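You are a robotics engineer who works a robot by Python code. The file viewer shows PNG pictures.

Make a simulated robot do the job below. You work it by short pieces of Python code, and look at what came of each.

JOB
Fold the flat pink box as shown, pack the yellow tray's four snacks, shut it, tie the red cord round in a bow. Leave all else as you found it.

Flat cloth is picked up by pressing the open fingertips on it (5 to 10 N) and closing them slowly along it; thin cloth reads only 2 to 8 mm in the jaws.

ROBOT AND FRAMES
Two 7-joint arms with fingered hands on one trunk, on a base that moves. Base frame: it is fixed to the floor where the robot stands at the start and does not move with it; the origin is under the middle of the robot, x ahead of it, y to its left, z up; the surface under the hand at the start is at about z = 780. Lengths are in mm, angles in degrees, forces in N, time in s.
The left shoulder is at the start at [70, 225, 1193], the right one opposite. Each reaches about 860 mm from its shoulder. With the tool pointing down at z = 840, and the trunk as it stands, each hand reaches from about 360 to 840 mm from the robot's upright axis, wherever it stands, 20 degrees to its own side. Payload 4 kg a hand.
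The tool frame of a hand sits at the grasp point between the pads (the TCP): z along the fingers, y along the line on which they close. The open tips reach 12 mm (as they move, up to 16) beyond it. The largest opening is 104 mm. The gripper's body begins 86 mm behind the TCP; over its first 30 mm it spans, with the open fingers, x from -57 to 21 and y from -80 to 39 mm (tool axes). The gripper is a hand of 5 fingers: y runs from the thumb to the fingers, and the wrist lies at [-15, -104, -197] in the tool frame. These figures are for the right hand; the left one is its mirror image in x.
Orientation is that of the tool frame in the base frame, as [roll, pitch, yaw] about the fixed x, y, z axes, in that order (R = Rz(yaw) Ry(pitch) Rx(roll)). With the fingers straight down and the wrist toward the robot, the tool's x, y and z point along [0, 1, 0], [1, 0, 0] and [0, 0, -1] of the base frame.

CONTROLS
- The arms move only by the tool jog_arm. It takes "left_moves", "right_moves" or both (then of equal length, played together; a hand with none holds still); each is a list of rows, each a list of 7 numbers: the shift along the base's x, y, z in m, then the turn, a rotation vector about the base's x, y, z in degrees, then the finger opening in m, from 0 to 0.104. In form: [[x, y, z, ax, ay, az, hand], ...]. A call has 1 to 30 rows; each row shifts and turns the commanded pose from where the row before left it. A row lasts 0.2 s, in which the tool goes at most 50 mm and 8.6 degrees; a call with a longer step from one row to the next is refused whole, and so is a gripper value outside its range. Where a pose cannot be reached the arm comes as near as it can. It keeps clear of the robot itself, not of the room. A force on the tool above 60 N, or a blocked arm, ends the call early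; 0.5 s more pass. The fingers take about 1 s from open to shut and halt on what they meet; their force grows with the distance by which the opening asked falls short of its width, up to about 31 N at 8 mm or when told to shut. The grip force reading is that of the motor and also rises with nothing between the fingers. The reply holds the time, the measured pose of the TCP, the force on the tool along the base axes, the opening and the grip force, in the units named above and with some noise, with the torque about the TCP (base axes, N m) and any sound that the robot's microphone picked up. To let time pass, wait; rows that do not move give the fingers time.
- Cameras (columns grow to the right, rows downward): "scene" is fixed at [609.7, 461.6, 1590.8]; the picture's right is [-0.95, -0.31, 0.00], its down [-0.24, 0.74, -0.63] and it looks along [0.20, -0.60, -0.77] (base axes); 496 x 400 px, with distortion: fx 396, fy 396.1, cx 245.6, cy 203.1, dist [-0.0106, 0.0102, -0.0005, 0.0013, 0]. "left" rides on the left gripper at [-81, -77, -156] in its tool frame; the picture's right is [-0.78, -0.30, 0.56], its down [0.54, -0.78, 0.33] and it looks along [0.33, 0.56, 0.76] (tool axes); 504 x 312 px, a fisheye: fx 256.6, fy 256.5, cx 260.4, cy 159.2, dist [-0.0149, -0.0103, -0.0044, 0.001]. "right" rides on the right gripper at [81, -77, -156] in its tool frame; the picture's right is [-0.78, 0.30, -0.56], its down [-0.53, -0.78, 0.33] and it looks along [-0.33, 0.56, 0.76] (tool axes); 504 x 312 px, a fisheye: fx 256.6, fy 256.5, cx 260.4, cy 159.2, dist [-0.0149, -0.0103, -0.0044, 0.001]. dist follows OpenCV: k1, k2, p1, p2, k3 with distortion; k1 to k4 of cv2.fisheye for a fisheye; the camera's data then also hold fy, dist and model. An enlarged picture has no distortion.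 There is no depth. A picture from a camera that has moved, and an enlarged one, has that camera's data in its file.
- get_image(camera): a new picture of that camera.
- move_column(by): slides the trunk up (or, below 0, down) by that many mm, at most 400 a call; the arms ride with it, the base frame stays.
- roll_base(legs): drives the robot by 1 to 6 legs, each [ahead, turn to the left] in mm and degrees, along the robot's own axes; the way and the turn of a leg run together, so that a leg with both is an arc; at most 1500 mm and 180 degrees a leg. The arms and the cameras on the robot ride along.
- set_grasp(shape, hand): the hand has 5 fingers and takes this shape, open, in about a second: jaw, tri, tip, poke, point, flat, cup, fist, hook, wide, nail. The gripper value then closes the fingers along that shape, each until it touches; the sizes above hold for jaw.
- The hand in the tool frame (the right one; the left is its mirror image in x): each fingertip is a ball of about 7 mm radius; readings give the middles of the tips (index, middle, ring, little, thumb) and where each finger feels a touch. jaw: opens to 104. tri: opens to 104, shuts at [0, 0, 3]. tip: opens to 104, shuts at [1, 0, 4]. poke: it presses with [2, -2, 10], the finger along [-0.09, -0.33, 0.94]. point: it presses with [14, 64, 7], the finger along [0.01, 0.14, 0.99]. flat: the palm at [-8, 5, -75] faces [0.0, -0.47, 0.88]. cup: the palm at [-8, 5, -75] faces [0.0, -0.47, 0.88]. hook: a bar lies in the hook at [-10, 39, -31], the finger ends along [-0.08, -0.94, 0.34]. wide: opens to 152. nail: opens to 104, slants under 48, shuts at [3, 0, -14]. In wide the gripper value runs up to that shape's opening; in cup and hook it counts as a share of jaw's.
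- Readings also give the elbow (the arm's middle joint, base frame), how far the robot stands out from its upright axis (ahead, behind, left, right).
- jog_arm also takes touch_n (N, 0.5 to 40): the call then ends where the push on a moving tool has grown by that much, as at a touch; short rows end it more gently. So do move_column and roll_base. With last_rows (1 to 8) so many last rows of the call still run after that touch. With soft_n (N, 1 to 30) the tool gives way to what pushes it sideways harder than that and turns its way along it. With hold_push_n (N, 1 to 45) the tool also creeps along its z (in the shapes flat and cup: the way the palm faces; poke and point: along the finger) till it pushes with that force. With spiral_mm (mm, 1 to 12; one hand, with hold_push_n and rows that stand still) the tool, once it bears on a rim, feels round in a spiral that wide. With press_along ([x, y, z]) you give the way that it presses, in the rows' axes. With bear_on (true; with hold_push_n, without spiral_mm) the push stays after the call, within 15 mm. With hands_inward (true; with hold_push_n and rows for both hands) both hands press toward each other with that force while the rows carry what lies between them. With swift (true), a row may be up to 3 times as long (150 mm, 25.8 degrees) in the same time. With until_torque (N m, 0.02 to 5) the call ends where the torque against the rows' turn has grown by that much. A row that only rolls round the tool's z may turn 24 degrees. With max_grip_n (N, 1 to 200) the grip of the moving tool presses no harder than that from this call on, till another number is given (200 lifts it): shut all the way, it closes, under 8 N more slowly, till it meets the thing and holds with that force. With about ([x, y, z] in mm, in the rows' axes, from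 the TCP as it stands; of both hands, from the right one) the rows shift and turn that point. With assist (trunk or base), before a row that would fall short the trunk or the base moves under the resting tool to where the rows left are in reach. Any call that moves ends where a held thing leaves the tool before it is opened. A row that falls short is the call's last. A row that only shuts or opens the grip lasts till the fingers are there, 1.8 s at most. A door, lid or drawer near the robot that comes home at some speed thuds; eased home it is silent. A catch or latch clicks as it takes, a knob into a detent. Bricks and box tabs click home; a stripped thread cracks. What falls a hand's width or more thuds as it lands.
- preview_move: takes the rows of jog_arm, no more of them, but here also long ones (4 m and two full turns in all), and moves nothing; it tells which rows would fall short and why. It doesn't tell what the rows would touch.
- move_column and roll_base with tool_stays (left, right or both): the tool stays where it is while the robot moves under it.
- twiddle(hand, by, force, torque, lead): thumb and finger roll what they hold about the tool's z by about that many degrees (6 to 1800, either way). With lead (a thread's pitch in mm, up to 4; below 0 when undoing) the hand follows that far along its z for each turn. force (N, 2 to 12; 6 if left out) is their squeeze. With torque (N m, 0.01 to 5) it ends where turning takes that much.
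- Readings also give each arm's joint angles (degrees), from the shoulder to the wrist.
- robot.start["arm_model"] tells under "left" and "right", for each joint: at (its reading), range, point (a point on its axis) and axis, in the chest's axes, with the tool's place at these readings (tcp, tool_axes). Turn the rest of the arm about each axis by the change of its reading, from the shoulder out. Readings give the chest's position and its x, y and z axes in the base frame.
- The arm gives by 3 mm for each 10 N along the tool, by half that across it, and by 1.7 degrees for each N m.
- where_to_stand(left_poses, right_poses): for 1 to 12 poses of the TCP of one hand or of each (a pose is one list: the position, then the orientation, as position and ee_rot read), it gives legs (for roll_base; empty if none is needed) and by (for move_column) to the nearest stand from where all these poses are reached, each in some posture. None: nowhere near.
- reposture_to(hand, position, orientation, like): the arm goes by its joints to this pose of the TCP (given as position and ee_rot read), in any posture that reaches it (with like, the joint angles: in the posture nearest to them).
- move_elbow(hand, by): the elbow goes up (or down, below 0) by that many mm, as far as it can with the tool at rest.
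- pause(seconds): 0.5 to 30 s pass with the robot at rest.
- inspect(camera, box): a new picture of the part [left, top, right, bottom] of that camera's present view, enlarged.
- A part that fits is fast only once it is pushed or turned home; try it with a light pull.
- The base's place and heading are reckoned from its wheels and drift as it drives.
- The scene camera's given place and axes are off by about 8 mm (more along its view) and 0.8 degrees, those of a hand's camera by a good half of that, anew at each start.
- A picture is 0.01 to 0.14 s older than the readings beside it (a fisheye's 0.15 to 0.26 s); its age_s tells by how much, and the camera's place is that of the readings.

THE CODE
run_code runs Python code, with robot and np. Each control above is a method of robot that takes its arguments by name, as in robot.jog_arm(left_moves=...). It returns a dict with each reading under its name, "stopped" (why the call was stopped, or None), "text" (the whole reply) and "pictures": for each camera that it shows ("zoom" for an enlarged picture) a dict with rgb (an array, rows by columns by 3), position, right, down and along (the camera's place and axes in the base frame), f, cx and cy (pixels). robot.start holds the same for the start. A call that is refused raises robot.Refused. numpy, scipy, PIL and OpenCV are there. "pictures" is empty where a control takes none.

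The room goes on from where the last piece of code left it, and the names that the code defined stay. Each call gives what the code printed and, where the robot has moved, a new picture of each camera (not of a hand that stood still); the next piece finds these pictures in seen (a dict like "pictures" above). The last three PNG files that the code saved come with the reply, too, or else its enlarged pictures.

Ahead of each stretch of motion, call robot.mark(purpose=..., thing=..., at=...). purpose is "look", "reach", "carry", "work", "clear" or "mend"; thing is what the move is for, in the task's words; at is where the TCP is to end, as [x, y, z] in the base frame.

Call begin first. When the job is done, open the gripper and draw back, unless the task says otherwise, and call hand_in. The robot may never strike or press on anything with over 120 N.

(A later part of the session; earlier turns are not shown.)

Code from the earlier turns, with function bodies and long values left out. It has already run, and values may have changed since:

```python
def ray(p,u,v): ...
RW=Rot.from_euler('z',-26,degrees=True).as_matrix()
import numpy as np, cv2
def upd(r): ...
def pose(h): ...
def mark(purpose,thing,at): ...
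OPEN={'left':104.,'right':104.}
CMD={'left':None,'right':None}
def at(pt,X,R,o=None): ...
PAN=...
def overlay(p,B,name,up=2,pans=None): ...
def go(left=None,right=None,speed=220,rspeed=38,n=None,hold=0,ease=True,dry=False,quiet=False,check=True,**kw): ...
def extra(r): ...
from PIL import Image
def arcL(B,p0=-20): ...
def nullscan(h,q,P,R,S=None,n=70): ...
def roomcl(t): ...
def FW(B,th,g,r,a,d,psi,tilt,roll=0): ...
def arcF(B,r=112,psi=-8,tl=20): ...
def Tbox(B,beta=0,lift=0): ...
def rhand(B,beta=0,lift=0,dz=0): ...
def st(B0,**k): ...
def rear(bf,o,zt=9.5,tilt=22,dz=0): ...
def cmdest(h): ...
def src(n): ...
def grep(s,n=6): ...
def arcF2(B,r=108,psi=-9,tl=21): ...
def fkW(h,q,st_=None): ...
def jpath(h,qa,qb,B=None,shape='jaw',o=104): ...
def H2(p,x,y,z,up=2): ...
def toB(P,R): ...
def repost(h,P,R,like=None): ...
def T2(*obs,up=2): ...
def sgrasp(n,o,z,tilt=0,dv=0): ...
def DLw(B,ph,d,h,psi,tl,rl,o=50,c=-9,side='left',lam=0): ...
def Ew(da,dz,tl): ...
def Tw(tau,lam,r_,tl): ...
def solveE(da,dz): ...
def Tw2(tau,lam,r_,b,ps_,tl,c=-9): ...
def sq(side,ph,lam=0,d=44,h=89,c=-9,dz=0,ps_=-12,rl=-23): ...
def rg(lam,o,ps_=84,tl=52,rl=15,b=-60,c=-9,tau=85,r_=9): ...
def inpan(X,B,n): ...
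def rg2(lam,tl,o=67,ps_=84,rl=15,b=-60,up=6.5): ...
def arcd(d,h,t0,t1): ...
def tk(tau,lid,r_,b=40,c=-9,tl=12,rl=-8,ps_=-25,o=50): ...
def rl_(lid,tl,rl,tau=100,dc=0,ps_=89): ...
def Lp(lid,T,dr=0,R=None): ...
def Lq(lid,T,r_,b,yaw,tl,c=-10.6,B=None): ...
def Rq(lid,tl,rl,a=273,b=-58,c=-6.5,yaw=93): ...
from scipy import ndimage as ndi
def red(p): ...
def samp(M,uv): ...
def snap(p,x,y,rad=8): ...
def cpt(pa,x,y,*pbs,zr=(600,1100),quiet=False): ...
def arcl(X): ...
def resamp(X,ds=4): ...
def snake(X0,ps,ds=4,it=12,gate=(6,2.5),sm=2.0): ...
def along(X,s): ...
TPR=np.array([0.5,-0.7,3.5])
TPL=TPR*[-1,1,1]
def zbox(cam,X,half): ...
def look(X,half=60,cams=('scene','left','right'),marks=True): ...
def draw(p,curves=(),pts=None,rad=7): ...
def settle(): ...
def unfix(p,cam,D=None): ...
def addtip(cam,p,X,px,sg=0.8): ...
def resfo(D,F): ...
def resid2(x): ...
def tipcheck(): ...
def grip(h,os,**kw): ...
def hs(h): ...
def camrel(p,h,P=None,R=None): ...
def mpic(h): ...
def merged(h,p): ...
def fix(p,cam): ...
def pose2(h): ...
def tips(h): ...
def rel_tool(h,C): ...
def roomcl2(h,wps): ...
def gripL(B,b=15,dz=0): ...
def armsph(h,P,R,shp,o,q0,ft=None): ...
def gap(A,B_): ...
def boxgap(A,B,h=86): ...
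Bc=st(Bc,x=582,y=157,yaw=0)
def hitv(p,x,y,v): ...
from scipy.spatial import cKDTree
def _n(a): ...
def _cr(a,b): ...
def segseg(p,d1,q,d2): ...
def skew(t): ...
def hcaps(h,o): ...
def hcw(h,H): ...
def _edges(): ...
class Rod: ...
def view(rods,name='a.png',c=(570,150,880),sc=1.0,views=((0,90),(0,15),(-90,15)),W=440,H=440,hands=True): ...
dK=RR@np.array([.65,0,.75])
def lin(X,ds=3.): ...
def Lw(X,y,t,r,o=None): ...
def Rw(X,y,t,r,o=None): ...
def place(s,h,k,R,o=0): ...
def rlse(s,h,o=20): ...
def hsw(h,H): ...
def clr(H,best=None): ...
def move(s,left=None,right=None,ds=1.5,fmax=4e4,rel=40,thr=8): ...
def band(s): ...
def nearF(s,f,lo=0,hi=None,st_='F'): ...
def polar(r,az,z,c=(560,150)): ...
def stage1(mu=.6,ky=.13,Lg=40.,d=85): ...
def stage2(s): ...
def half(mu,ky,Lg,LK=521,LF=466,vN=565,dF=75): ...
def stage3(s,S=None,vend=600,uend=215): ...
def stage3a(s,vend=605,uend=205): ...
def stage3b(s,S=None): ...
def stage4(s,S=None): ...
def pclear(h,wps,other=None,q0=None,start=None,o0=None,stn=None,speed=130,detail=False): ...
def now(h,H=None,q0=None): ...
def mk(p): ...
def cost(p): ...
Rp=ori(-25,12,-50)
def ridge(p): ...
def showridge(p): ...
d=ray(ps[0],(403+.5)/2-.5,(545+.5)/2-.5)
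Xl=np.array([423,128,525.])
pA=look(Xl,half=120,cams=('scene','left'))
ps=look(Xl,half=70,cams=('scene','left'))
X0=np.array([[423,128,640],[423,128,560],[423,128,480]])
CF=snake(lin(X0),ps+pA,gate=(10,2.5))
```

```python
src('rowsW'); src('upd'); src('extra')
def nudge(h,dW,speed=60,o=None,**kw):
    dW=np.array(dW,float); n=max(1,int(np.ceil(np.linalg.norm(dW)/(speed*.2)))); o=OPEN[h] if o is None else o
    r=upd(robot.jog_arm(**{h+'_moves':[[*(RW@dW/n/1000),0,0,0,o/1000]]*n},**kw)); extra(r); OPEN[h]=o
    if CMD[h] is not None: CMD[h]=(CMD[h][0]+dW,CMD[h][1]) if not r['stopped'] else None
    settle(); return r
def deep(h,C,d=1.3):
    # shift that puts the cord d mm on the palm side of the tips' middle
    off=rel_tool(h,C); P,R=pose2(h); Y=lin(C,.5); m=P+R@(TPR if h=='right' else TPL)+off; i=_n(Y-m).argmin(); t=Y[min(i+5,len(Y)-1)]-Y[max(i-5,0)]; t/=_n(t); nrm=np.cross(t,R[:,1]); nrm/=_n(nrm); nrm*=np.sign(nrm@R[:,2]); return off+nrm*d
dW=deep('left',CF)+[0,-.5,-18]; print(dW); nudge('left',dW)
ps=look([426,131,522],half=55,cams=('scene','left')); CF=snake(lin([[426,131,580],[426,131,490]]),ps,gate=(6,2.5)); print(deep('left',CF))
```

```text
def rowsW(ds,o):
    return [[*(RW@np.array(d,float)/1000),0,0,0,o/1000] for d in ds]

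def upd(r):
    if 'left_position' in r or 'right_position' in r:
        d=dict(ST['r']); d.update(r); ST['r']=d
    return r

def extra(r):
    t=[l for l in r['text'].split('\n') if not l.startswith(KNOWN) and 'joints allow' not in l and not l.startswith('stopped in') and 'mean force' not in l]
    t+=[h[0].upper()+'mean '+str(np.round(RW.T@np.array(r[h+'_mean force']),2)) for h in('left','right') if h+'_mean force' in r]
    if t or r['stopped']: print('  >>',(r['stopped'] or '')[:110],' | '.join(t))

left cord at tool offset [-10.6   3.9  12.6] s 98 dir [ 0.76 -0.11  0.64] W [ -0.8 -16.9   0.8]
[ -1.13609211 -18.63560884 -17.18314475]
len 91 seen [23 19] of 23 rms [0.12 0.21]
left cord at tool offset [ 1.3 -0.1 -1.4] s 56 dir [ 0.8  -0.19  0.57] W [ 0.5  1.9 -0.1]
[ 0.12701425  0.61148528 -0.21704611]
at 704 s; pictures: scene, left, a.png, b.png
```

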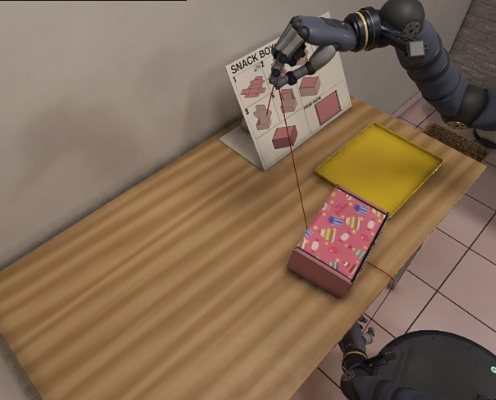

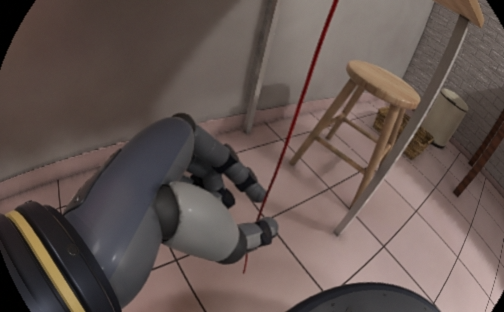

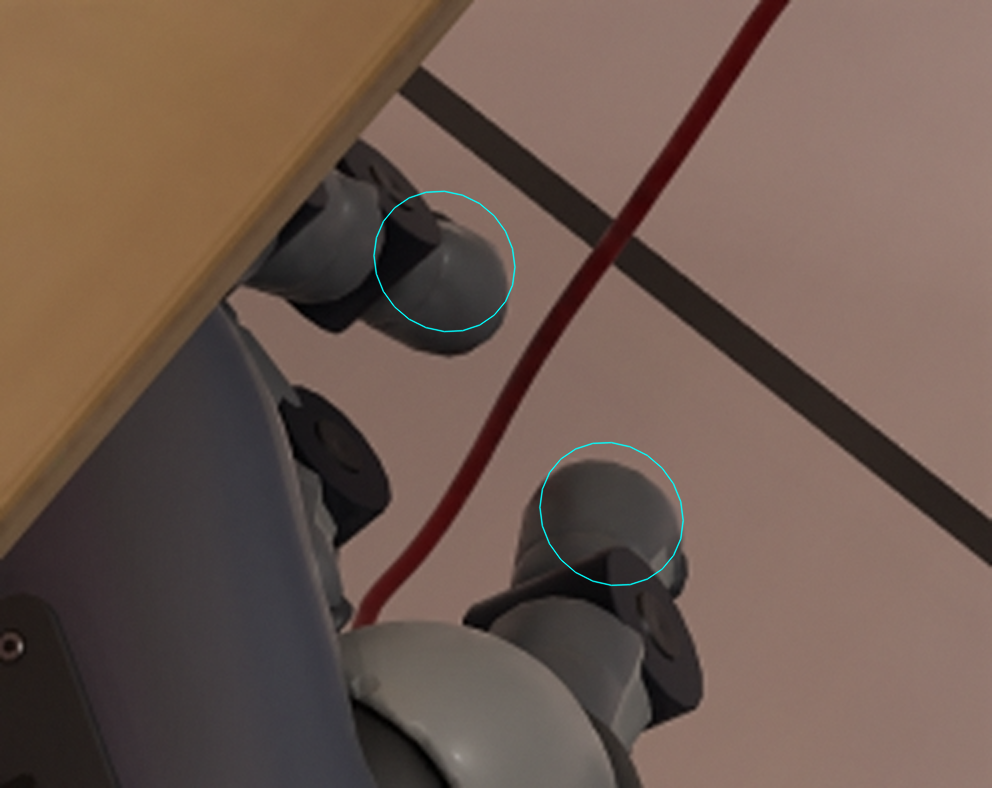

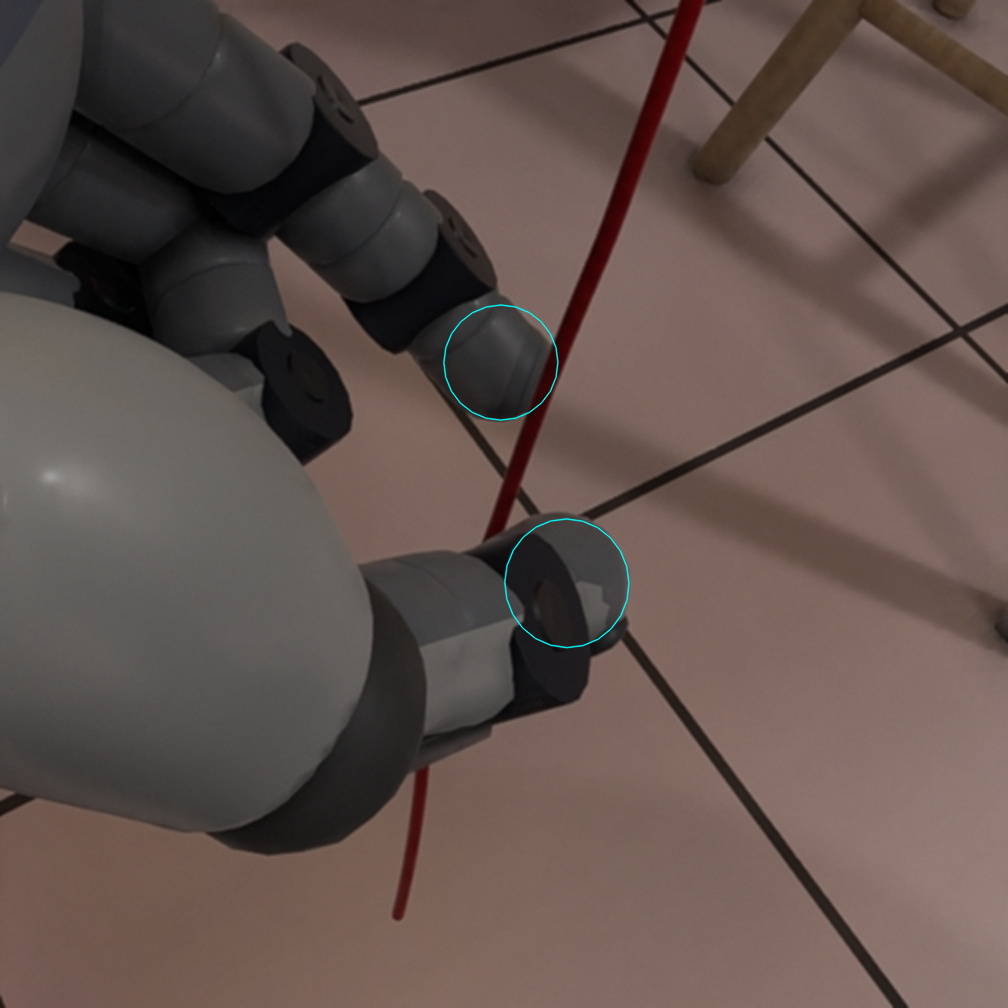

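```python
grip('left',[7,3,0,0],max_grip_n=4)
mark('carry','red cord',(680,120,885))
go(left=[Lw((375,140,600),-27,14,-48,0)],speed=150); settle()
ps=look([375,140,600],half=130,cams=('scene','left'),marks=False)
wD=[Lw((325,140,715),-31,18,-37),Lw((375,125,860),-50,10,-30),Lw((480,118,1015),-55,5,-15),Lw((600,118,1010),-50,20,-10),Lw((672,120,950),-50,25,-10),Lw((684,120,900),-50,25,-10)]
print(pclear('left',wD,other=now('right')))
for i in range(1,7): print(pclear('left',wD[:i],other=now('right')))
```

```text
>>  Lmean [ 0.12 -0.05 -0.04] | Rmean [-0.39 -0.07 -0.4 ]
left w 6.0 g 3.9 [-1.8  5.5  2.8] [-1.2 -6.6  3. ] d 12.1 
L [375.5 145.1 602.5] ytr [-26.6  13.6 -48. ] F [0.4 0.8 0.3] w 6.1 g 4.6 el [ 60 387 882] q [ -5  24 -37  75 109 -38 -56]
({'door': (65, 'upper'), 'table': (35, 'little'), 'box': (35, 'thumb'), 'reach': (0, ''), 'joint': (17, 'q4'), 'trunk': (69, 'cam'), 'other': (97, 'index/fore')}, array([ 44.,  12., -42.,  78.,  74., -53., -29.]), array([314., 389., 970.]))
({'door': (77, 'upper'), 'table': (38, 'middle'), 'box': (84, 'middle'), 'reach': (0, ''), 'joint': (32, 'q4'), 'trunk': (69, 'cam')}, array([-13.,  44., -44., 112.,  81., -20., -26.]), array([  1., 471., 949.]))
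({'door': (65, 'upper'), 'table': (35, 'little'), 'box': (63, 'little'), 'reach': (0, ''), 'joint': (18, 'q4'), 'trunk': (70, 'cam')}, array([ 16.,  40., -44., 126.,  72., -60.,   0.]), array([129., 487., 944.]))
({'door': (64, 'upper'), 'table': (35, 'little'), 'box': (62, 'little'), 'reach': (0, ''), 'joint': (17, 'q4'), 'trunk': (70, 'cam')}, array([ 52.,  24., -45., 118.,  76., -84.,  10.]), array([ 310.,  454., 1013.]))
({'door': (65, 'upper'), 'table': (35, 'little'), 'box': (63, 'little'), 'reach': (0, ''), 'joint': (17, 'q4'), 'trunk': (70, 'cam'), 'other': (97, 'index/fore')}, array([ 49.,  20., -42., 104.,  68., -68.,  -2.]), array([313., 432., 997.]))
({'door': (65, 'upper'), 'table': (35, 'little'), 'box': (63, 'little'), 'reach': (0, ''), 'joint': (17, 'q4'), 'trunk': (69, 'cam'), 'other': (97, 'index/fore')}, array([ 47.,  14., -42.,  85.,  72., -57., -21.]), array([319., 402., 982.]))
({'door': (65, 'upper'), 'table': (35, 'little'), 'box': (35, 'thumb'), 'reach': (0, ''), 'joint': (17, 'q4'), 'trunk': (69, 'cam'), 'other': (97, 'index/fore')}, array([ 44.,  12., -42.,  78.,  74., -53., -29.]), array([314., 389., 970.]))
at 709 s; pictures: scene, left, a.png, b.png
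```

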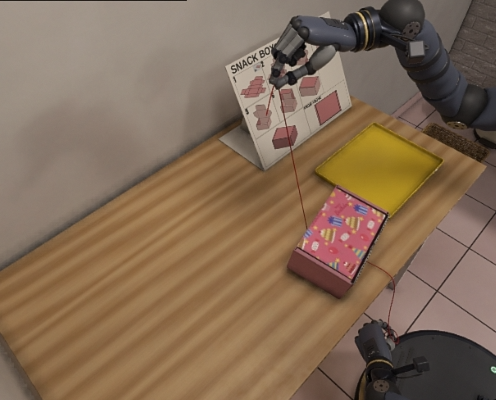

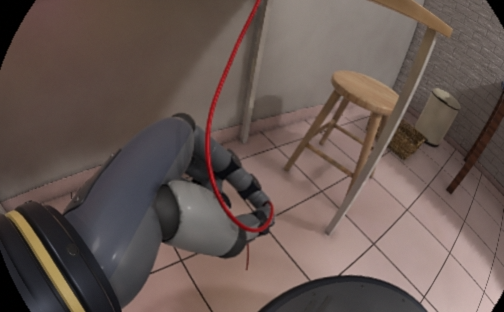

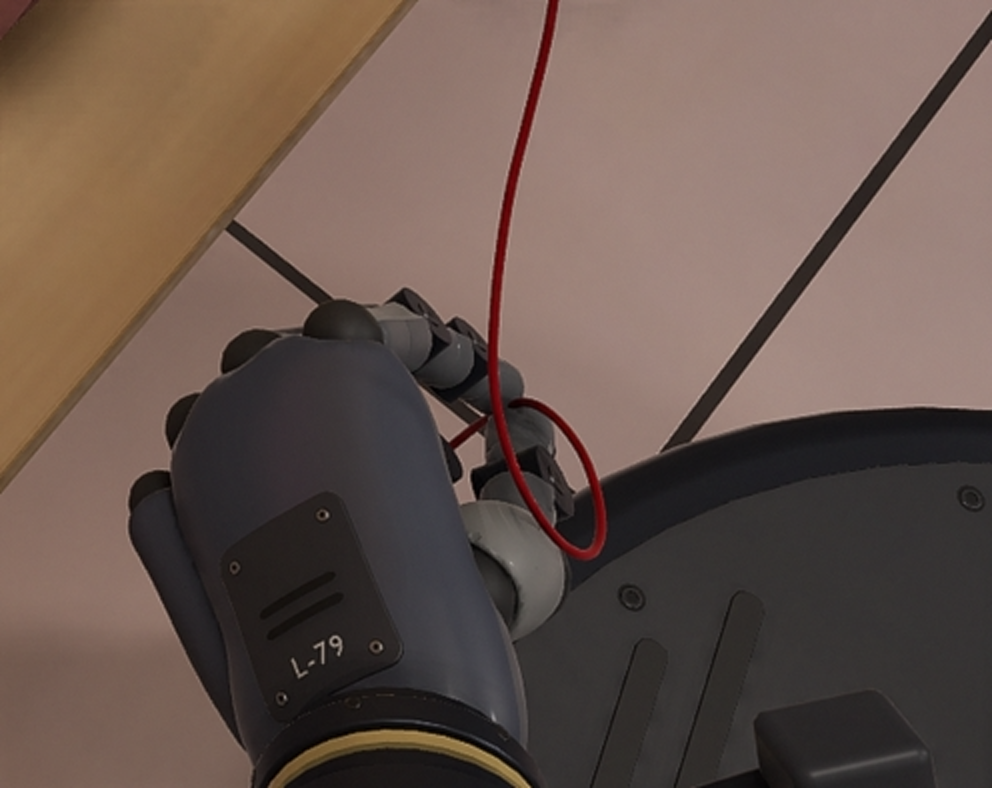

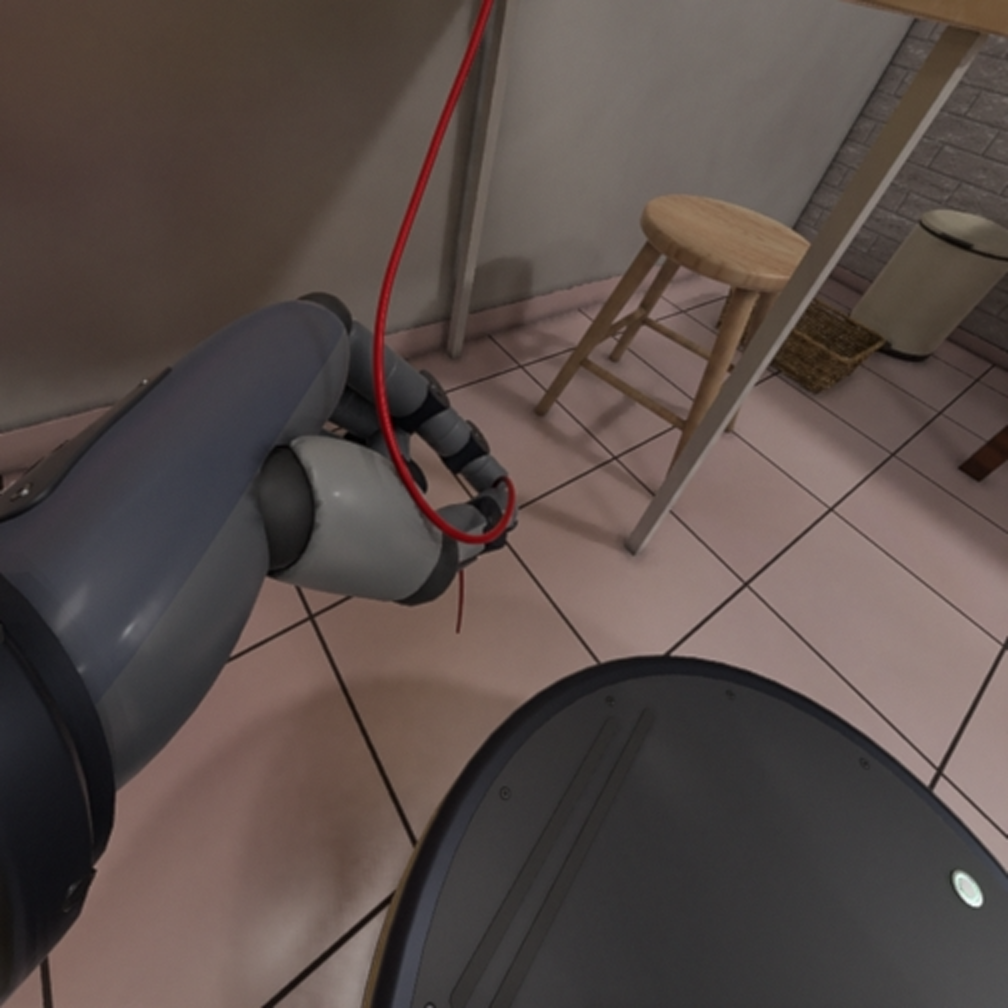

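```python
PR,RR=pose('right'); Xp=PR+RR@TPR
XK=lin([[640,156,781.3],[654,156,781.3],[660,158,788],[663,160,800],Xp-dK*12+[0,0,-10],Xp-dK*8,Xp,Xp+dK*54]); XF=lin([[517,139,781.3],[440,131,782],[427,130,779],[423,130,760],[423,130,397]]); print(arcl(XK)[-1],arcl(XF)[-1])
M0=Rod(XF,XK,mu=.8,mus=.8,ky=.2); M0.H={'right':(PR,RR,0)}; M0.grab('right',M0.idx('K',54)); M0.relax(60); place(M0,'left',M0.idx('F',128),Rp)
M0.move(left=[Lw((375,140,600),-27,14,-48)]); S=[M0.cp()]
wD=[Lw((335,170,700),-35,15,-25),Lw((360,170,850),-50,5,-15),Lw((480,125,1015),-55,5,-15),Lw((600,120,1010),-50,20,-10),Lw((672,120,950),-50,25,-10),Lw((684,120,900),-50,25,-10)]
s=M0.cp(); s.move(left=wD[:1],ds=2,rel=0); S.append(s.cp()); s.move(left=wD[1:2],ds=2,rel=0); S.append(s.cp()); s.move(left=wD[2:],ds=2); S.append(s.cp())
view(S[:3],'a.png',sc=.9,c=(400,150,730),H=380); view(S[3:],'b.png',sc=1.1,c=(590,150,860)); print(pclear('left',wD,other=now('right')))
```

```text
525.6093596051437 472.7893905700537
left grab at [420. 129. 526.] tip dir in tool [ 0.77 -0.13  0.63]
({'door': (47, 'upper'), 'table': (33, 'middle'), 'box': (35, 'thumb'), 'reach': (0, ''), 'joint': (10, 'q4'), 'trunk': (80, 'cam')}, array([ 42.,  10., -39.,  78.,  71., -55., -30.]), array([312., 378., 962.]))
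at 709 s; pictures: a.png, b.png
```

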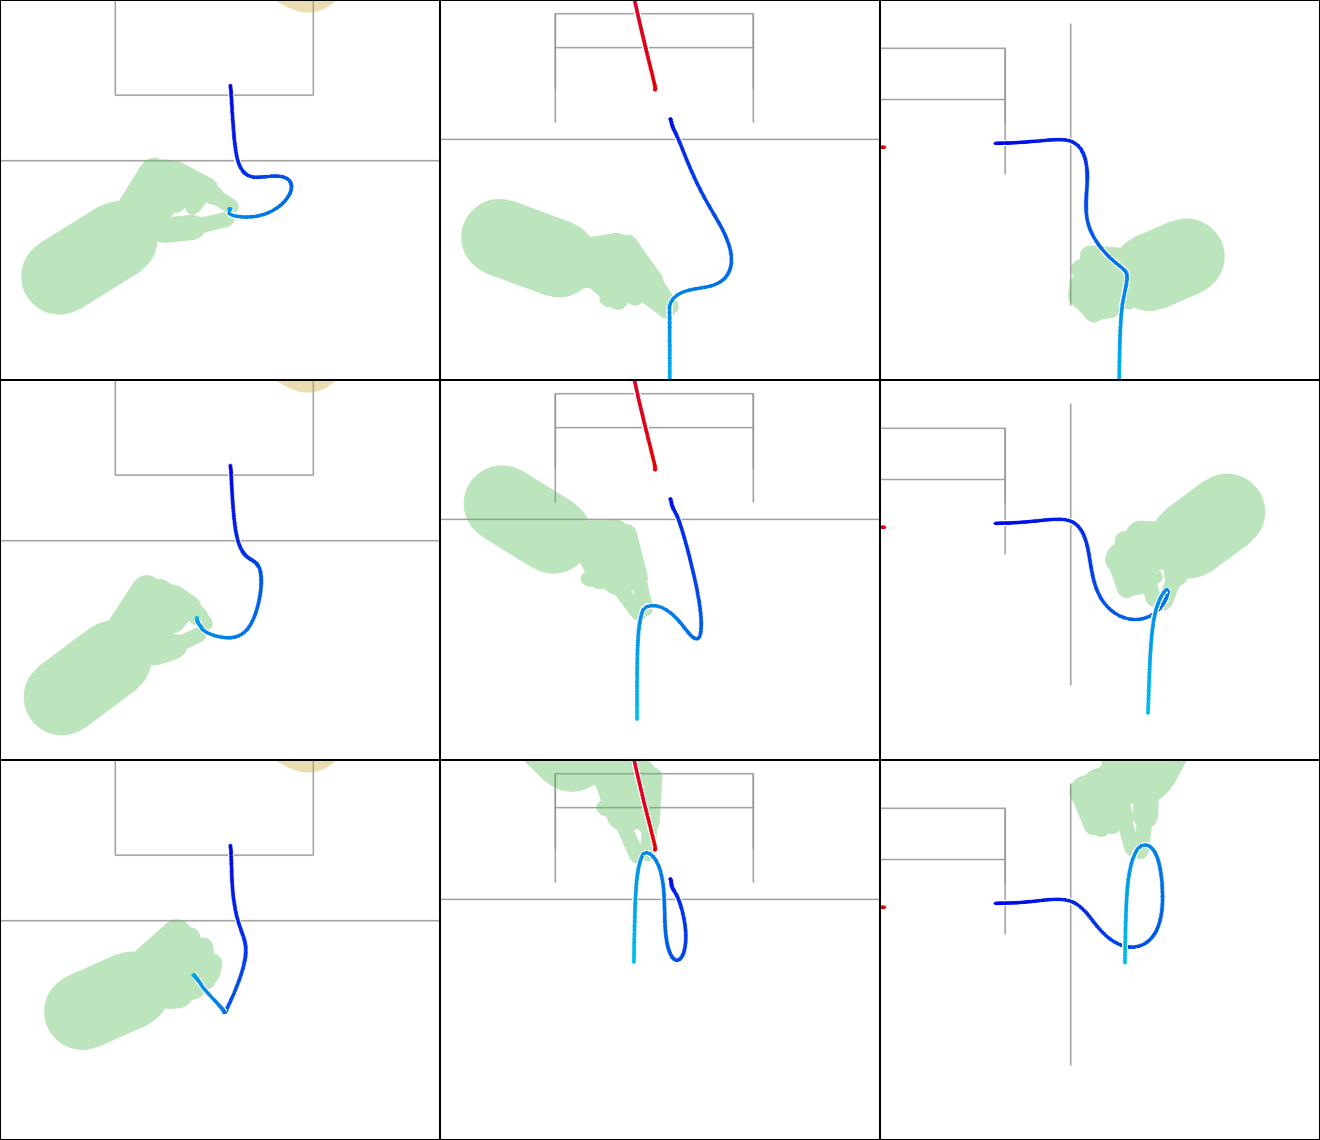

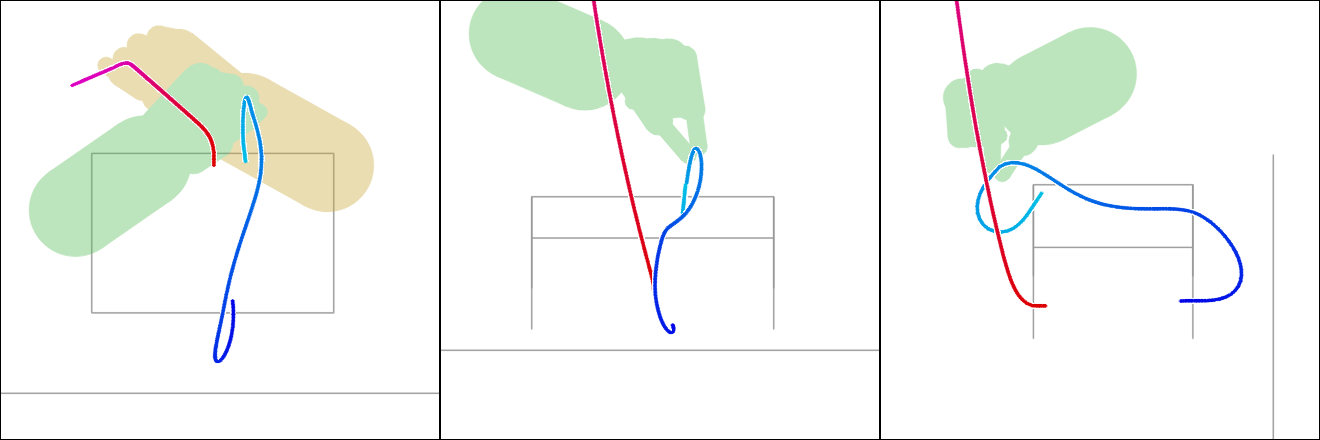

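```python
go(left=[Lw((335,165,700),-35,15,-25,0),Lw((365,155,850),-52,5,-15,0),Lw((470,120,1015),-55,5,-15,0)],speed=190); settle()
ps=look([450,125,900],half=170,marks=False)
```

```text
L [ 470.3  119.7 1018.6] ytr [-55.4   5.4 -15.1] F [ 0.7 -0.9  0.3] w 6.1 g 4.3 el [ 305  442 1000] q [ 48  22 -41 121  75 -88  10]
right no view 327 is not a number from 0 to 312
at 715 s; pictures: scene, left, a.png, b.png
```

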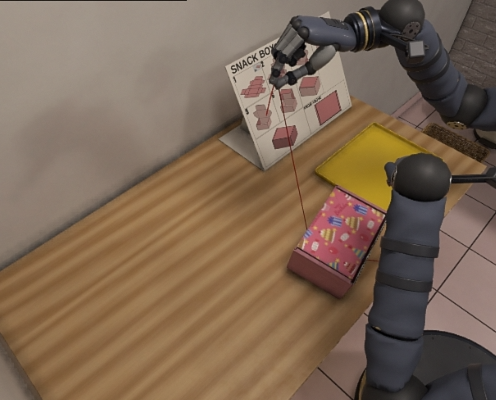

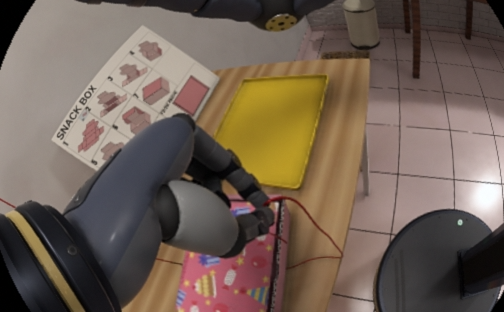

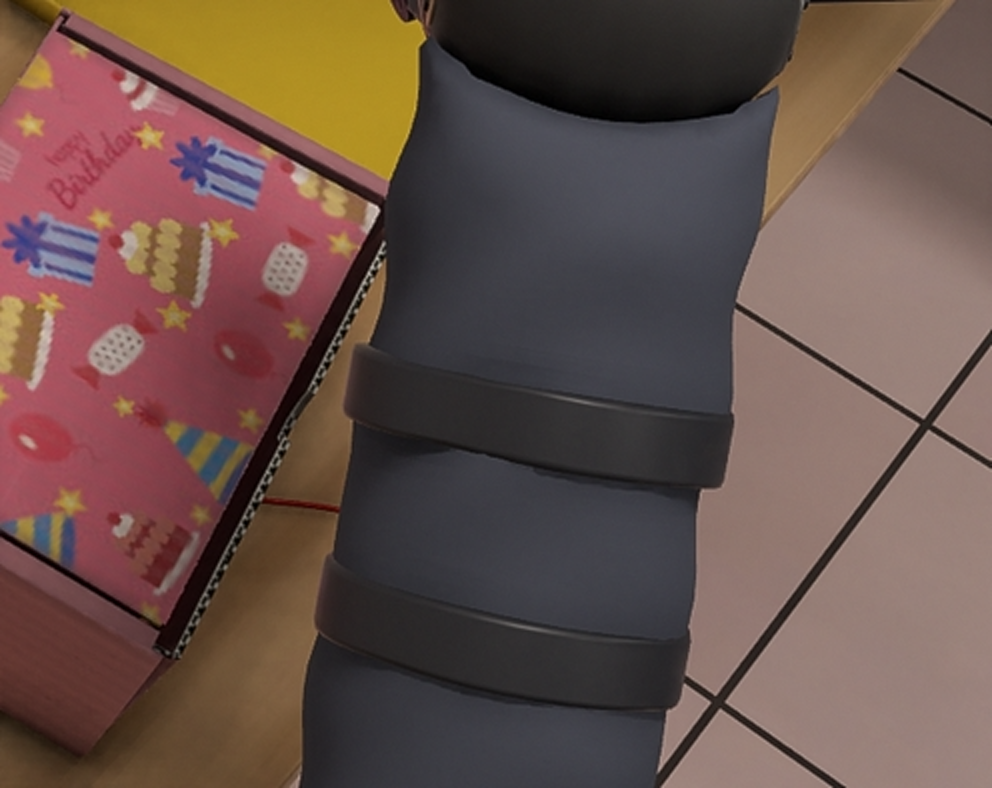

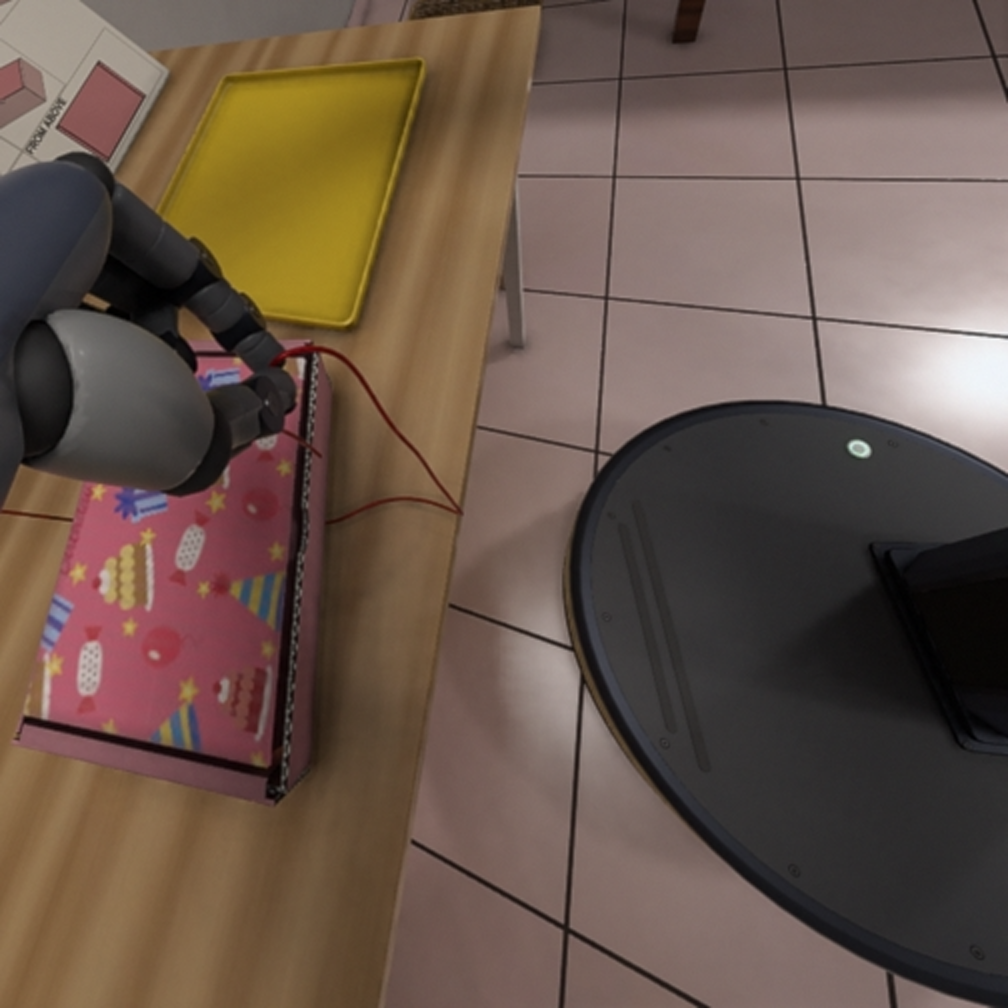

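```python
go(left=[Lw((580,115,1020),-52,15,-12,0),Lw((667,116,1003),-50,20,-10,0),Lw((690,118,950),-50,22,-10,0),Lw((690,118,905),-50,25,-10,0)],speed=160); settle()
ps=look([580,130,850],half=190,marks=False)
```

```text
L [692.1 117.9 909.3] ytr [-50.2  24.6 -10. ] F [ 0.7 -0.1 -0.2] w 6.1 g 3.9 el [326 380 971] q [ 45  10 -41  76  72 -54 -30]
right no view 350 is not a number from 0 to 312
at 722 s; pictures: scene, left, a.png, b.png
```

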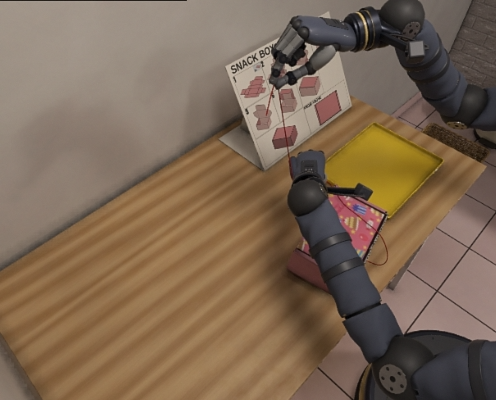

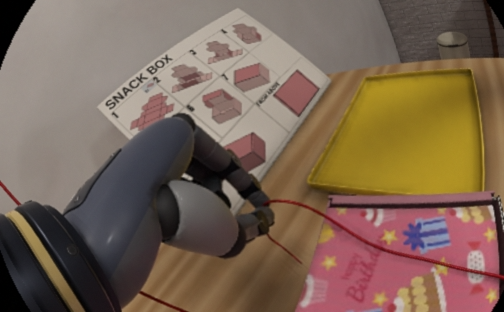

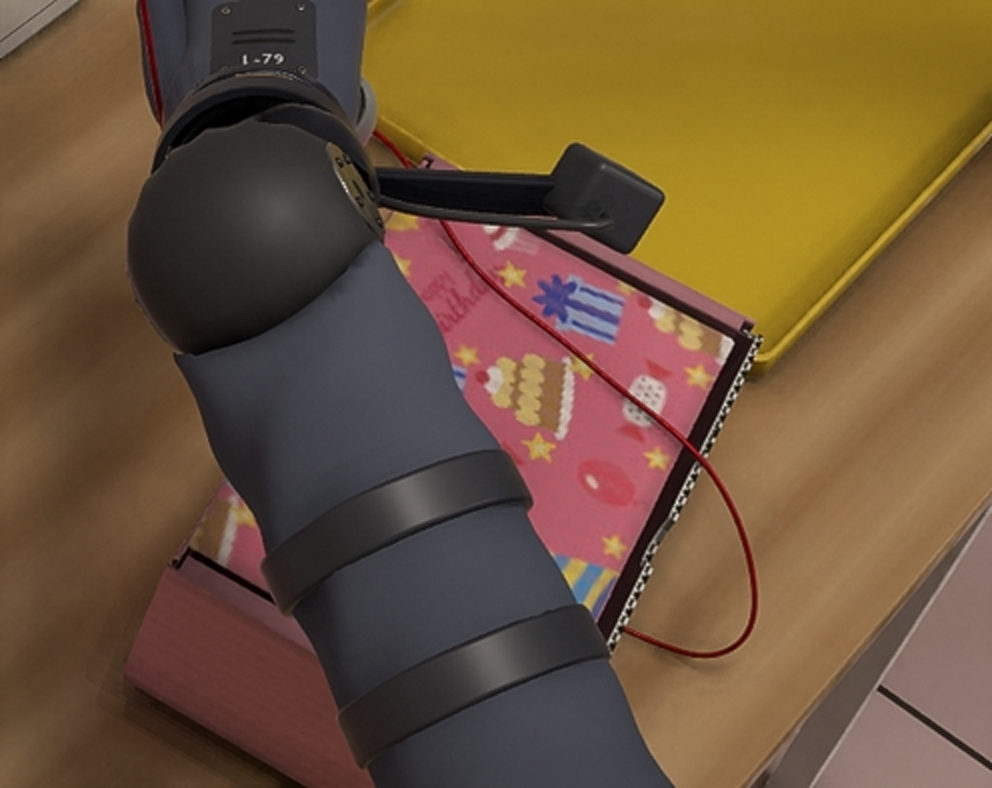

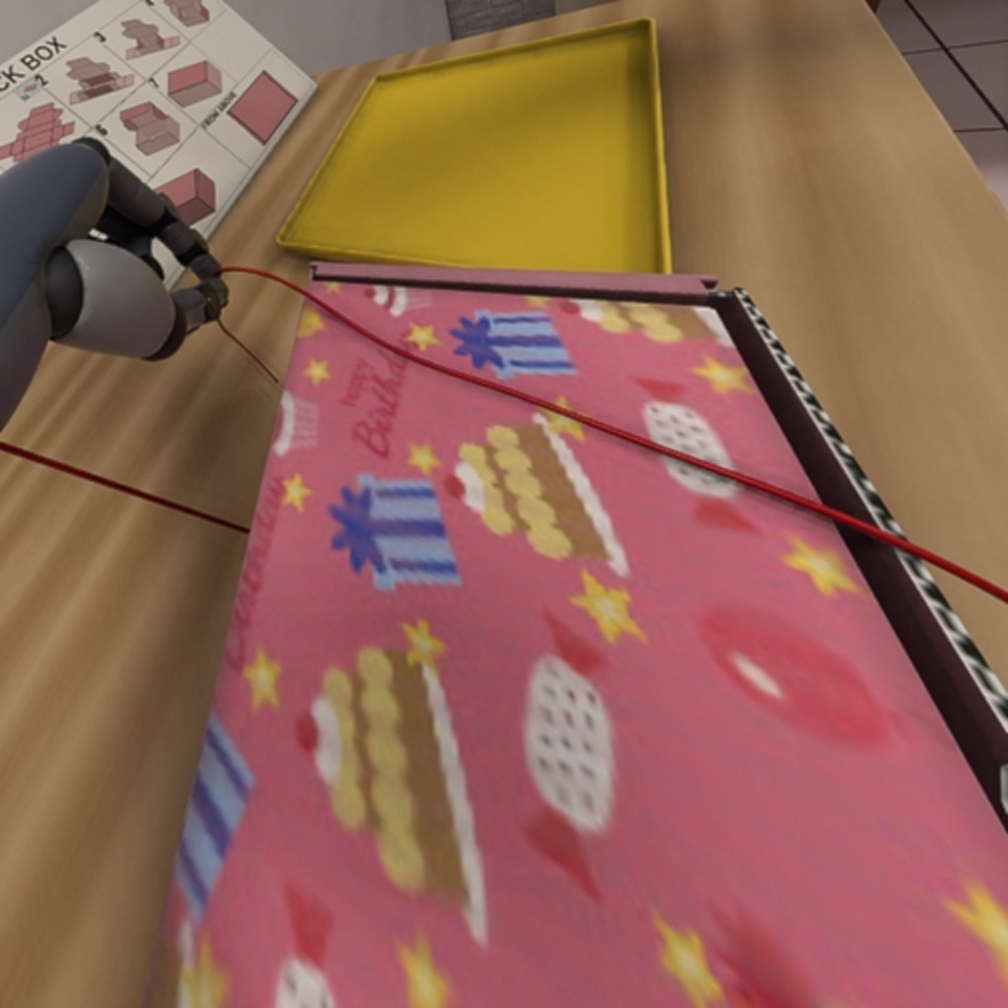

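```python
for xy in[(703,460),(640,405),(560,340),(500,290)]: print(H2(ps[0],*xy,869).round(1))
print(H2(ps[0],625,631,782).round(1),H2(ps[0],690,656,782).round(1))
X0=np.array([[690,112,905],[660,100,890],[620,105,870],[560,115,868],[505,125,868],[485,128,862]])
C=snake(lin(X0),ps[:2],gate=(10,2.5)); print(C[::5].round(1))
for xy in[(752,330),(612,648),(430,160),(175,560)]: print('corner',H2(ps[0],*xy,866).round(1))
```

```text
[507.1 114.8 869. ]
[536.7 110.7 869. ]
[574.4 107.1 869. ]
[604.  103.8 869. ]
[501.1 134.9 782. ] [477.8 126.4 782. ]
len 228 seen [40 43] of 56 rms [0.57 0.47]
[[693.7 106.3 902.4]
 [672.  103.5 903.9]
 [653.1 102.9 897.1]
 [635.6 104.6 885.7]
 [619.  106.7 876.8]
 [602.1 107.9 872.9]
 [582.3 108.8 871.9]
 [560.2 114.1 869. ]
 [540.3 120.4 864.4]
 [522.6 114.4 863.5]
 [505.3 108.1 858.2]
 [486.  110.6 842.9]]
corner [528.2  49.5 866. ]
corner [485.5 200.1 866. ]
corner [663.7  67.9 866. ]
corner [611.4 279.6 866. ]
at 722 s; pictures: none, as the robot has not moved
```

```python
src('overlay'); src('fitbox'); src('bp'); src('inbox')
p=ps[0]; pts=[np.array([v,u,866.]) for v in(505,650) for u in(47,267)]+[np.array([v,u,780.]) for v in(511,650) for u in(47,267)]
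draw(p,pts=pts,rad=2)
p=ps[1]; draw(p,pts=pts,rad=2)
```

```text
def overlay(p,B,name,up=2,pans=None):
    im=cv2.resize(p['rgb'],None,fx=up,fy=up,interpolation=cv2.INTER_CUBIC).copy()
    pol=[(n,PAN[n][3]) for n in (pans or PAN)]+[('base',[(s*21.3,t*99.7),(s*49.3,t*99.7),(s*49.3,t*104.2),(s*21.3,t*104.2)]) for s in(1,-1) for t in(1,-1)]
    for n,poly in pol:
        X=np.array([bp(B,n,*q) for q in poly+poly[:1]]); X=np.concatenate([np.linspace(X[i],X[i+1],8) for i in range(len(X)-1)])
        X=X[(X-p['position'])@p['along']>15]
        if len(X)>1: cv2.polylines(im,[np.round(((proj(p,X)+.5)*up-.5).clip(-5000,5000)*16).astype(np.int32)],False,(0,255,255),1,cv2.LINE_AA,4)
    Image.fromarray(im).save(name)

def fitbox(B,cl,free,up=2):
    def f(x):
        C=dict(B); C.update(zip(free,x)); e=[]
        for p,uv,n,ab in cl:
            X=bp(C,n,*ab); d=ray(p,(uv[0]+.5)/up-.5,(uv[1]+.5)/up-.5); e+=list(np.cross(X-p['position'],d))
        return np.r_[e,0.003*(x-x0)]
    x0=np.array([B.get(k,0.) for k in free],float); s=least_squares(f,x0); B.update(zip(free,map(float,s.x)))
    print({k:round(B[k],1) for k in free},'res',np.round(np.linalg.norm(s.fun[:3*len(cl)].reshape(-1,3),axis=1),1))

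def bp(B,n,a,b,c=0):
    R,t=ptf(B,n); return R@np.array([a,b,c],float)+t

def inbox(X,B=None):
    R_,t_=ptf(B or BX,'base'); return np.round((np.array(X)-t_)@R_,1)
at 722 s; pictures: a.png, b.png
```

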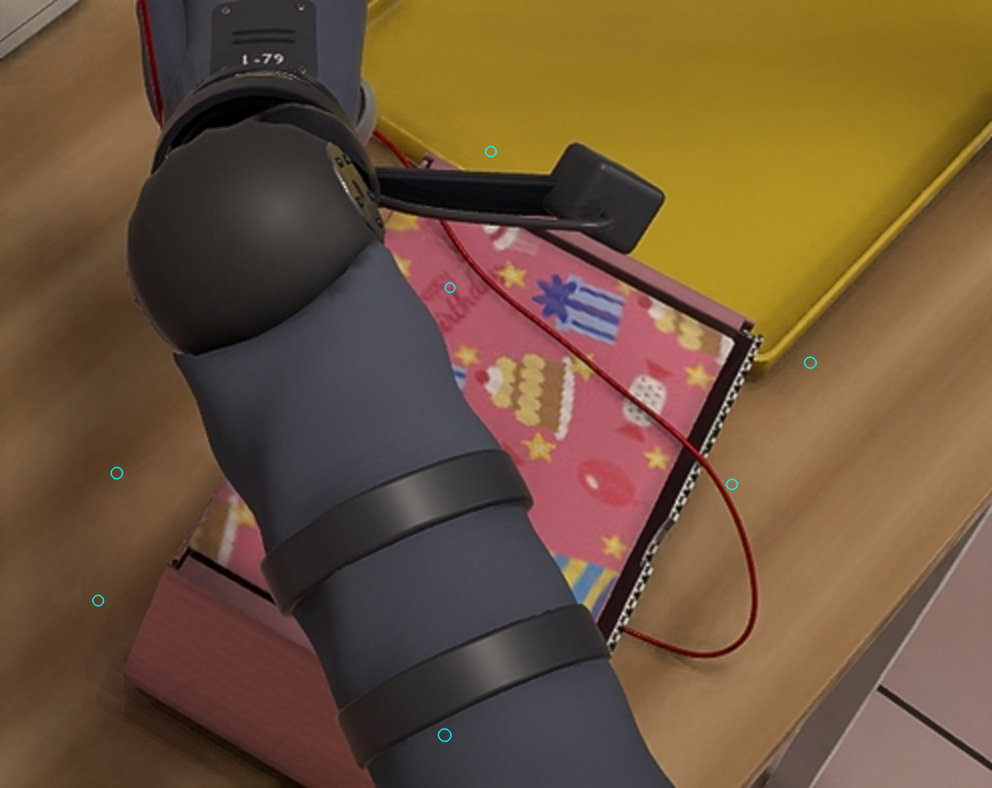

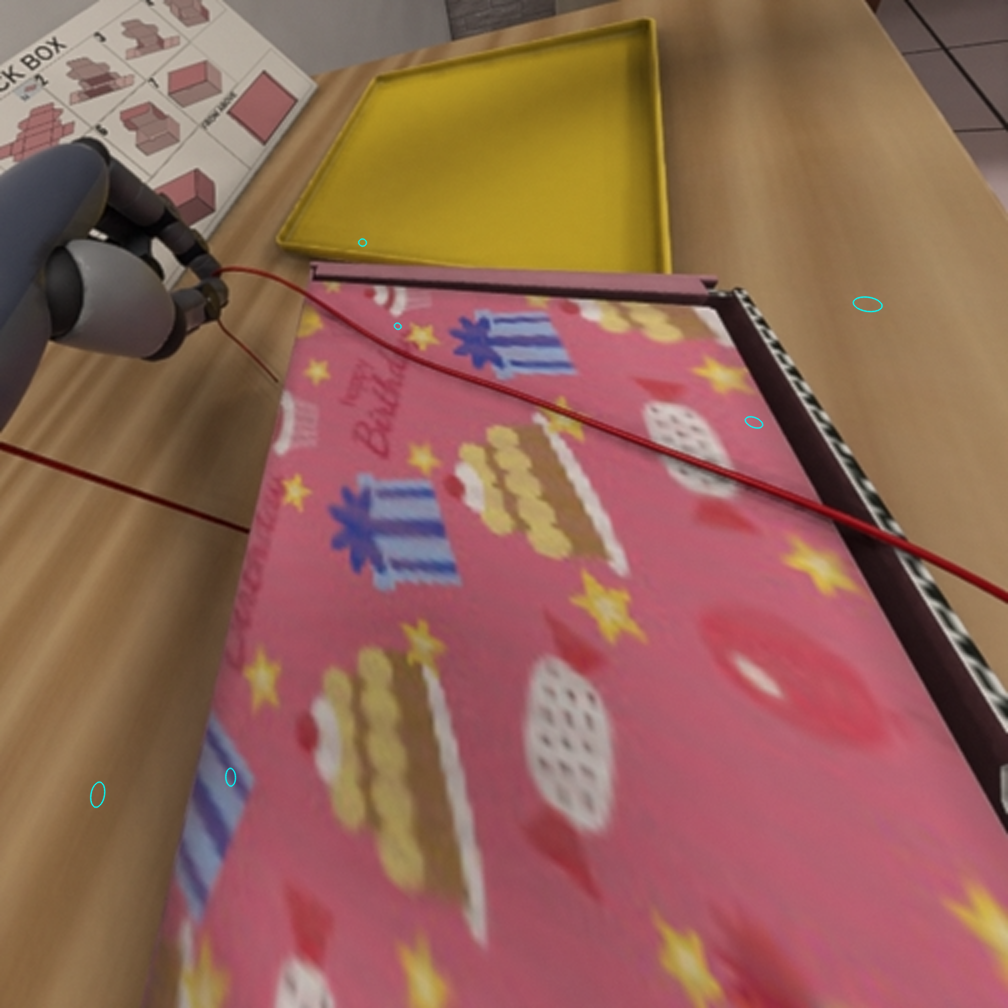

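```python
print(T2((ps[0],428,157),(ps[1],314,264)),T2((ps[0],750,323),(ps[1],715,278)),T2((ps[0],757,337),(ps[1],740,291)))
print(H2(ps[0],172,562,866),H2(ps[0],125,668,781))
B2=dict(Bc); B2.update(x=572,y=163,yaw=14)
overlay(ps[0],B2,'a.png'); overlay(ps[1],B2,'b.png'); print({k:(PAN[k][0],PAN[k][3]) for k in PAN})
```

```text
(array([659.42089257,  78.94972202, 881.2859978 ]), [np.float64(0.980787654435832), np.float64(0.9807876544357584)]) (array([530.69344558,  45.35643712, 865.80841134]), [np.float64(1.2333927756391598), np.float64(1.2333927756392404)]) (array([525.66913293,  47.47949033, 863.55552347]), [np.float64(1.025404297168757), np.float64(1.0254042971687674)])
[611.55097144 280.95093078 866.        ] [622.59035275 282.04065193 781.        ]
{'base': (None, [(-67.5, -108), (-67.5, 108), (67.5, 108), (67.5, -108)]), 'F': ('base', [(-67.5, 105.3), (-150.5, 105.3), (-150.5, 11), (-140, 0), (-150.5, -11), (-150.5, -105.3), (-67.5, -105.3)]), 'B': ('base', [(67.5, 105.3), (150.5, 105.3), (150.5, -105.3), (67.5, -105.3)]), 'FL': ('F', [(-69.5, 105.3), (-69.5, 164), (-73, 167.5), (-131, 167.5), (-145, 143), (-148.5, 105.3)]), 'FR': ('F', [(-69.5, -105.3), (-69.5, -164), (-73, -167.5), (-131, -167.5), (-145, -143), (-148.5, -105.3)]), 'BL': ('B', [(69.5, 105.3), (69.5, 164), (73, 167.5), (131, 167.5), (145, 143), (148.5, 105.3)]), 'BR': ('B', [(69.5, -105.3), (69.5, -164), (73, -167.5), (131, -167.5), (145, -143), (148.5, -105.3)]), 'lid': ('B', [(150.5, 97), (281.5, 97), (281.5, -97), (150.5, -97)]), 'DL': ('lid', [(152, 97), (155, 115), (163, 133), (180, 152), (207, 172), (248, 172), (274, 97)]), 'DR': ('lid', [(152, -97), (155, -115), (163, -133), (180, -152), (207, -172), (248, -172), (274, -97)]), 'T': ('lid', [(281.5, 93), (338, 93), (353, 87), (359.5, 71), (359.5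, -71), (353, -87), (338, -93), (281.5, -93)]), 'SL': ('base', [(-67.5, 108), (-68.5, 192), (68.5, 192), (67.5, 108)]), 'SR': ('base', [(-67.5, -108), (-68.5, -192), (68.5, -192), (67.5, -108)]), 'TL': ('SL', [(-64.5, 192), (-64.5, 198.5), (64.5, 198.5), (64.5, 192)]), 'TR': ('SR', [(-64.5, -192), (-64.5, -198.5), (64.5, -198.5), (64.5, -192)]), 'IL': ('TL', [(-64.5, 198.5), (-62, 279.5), (-48, 279.5), (-46, 282.5), (-24, 282.5), (-22, 279.5), (22, 279.5), (24, 282.5), (46, 282.5), (48, 279.5), (62, 279.5), (64.5, 198.5)]), 'IR': ('TR', [(-64.5, -198.5), (-62, -279.5), (-48, -279.5), (-46, -282.5), (-24, -282.5), (-22, -279.5), (22, -279.5), (24, -282.5), (46, -282.5), (48, -279.5), (62, -279.5), (64.5, -198.5)])}
at 722 s; pictures: a.png, b.png
```

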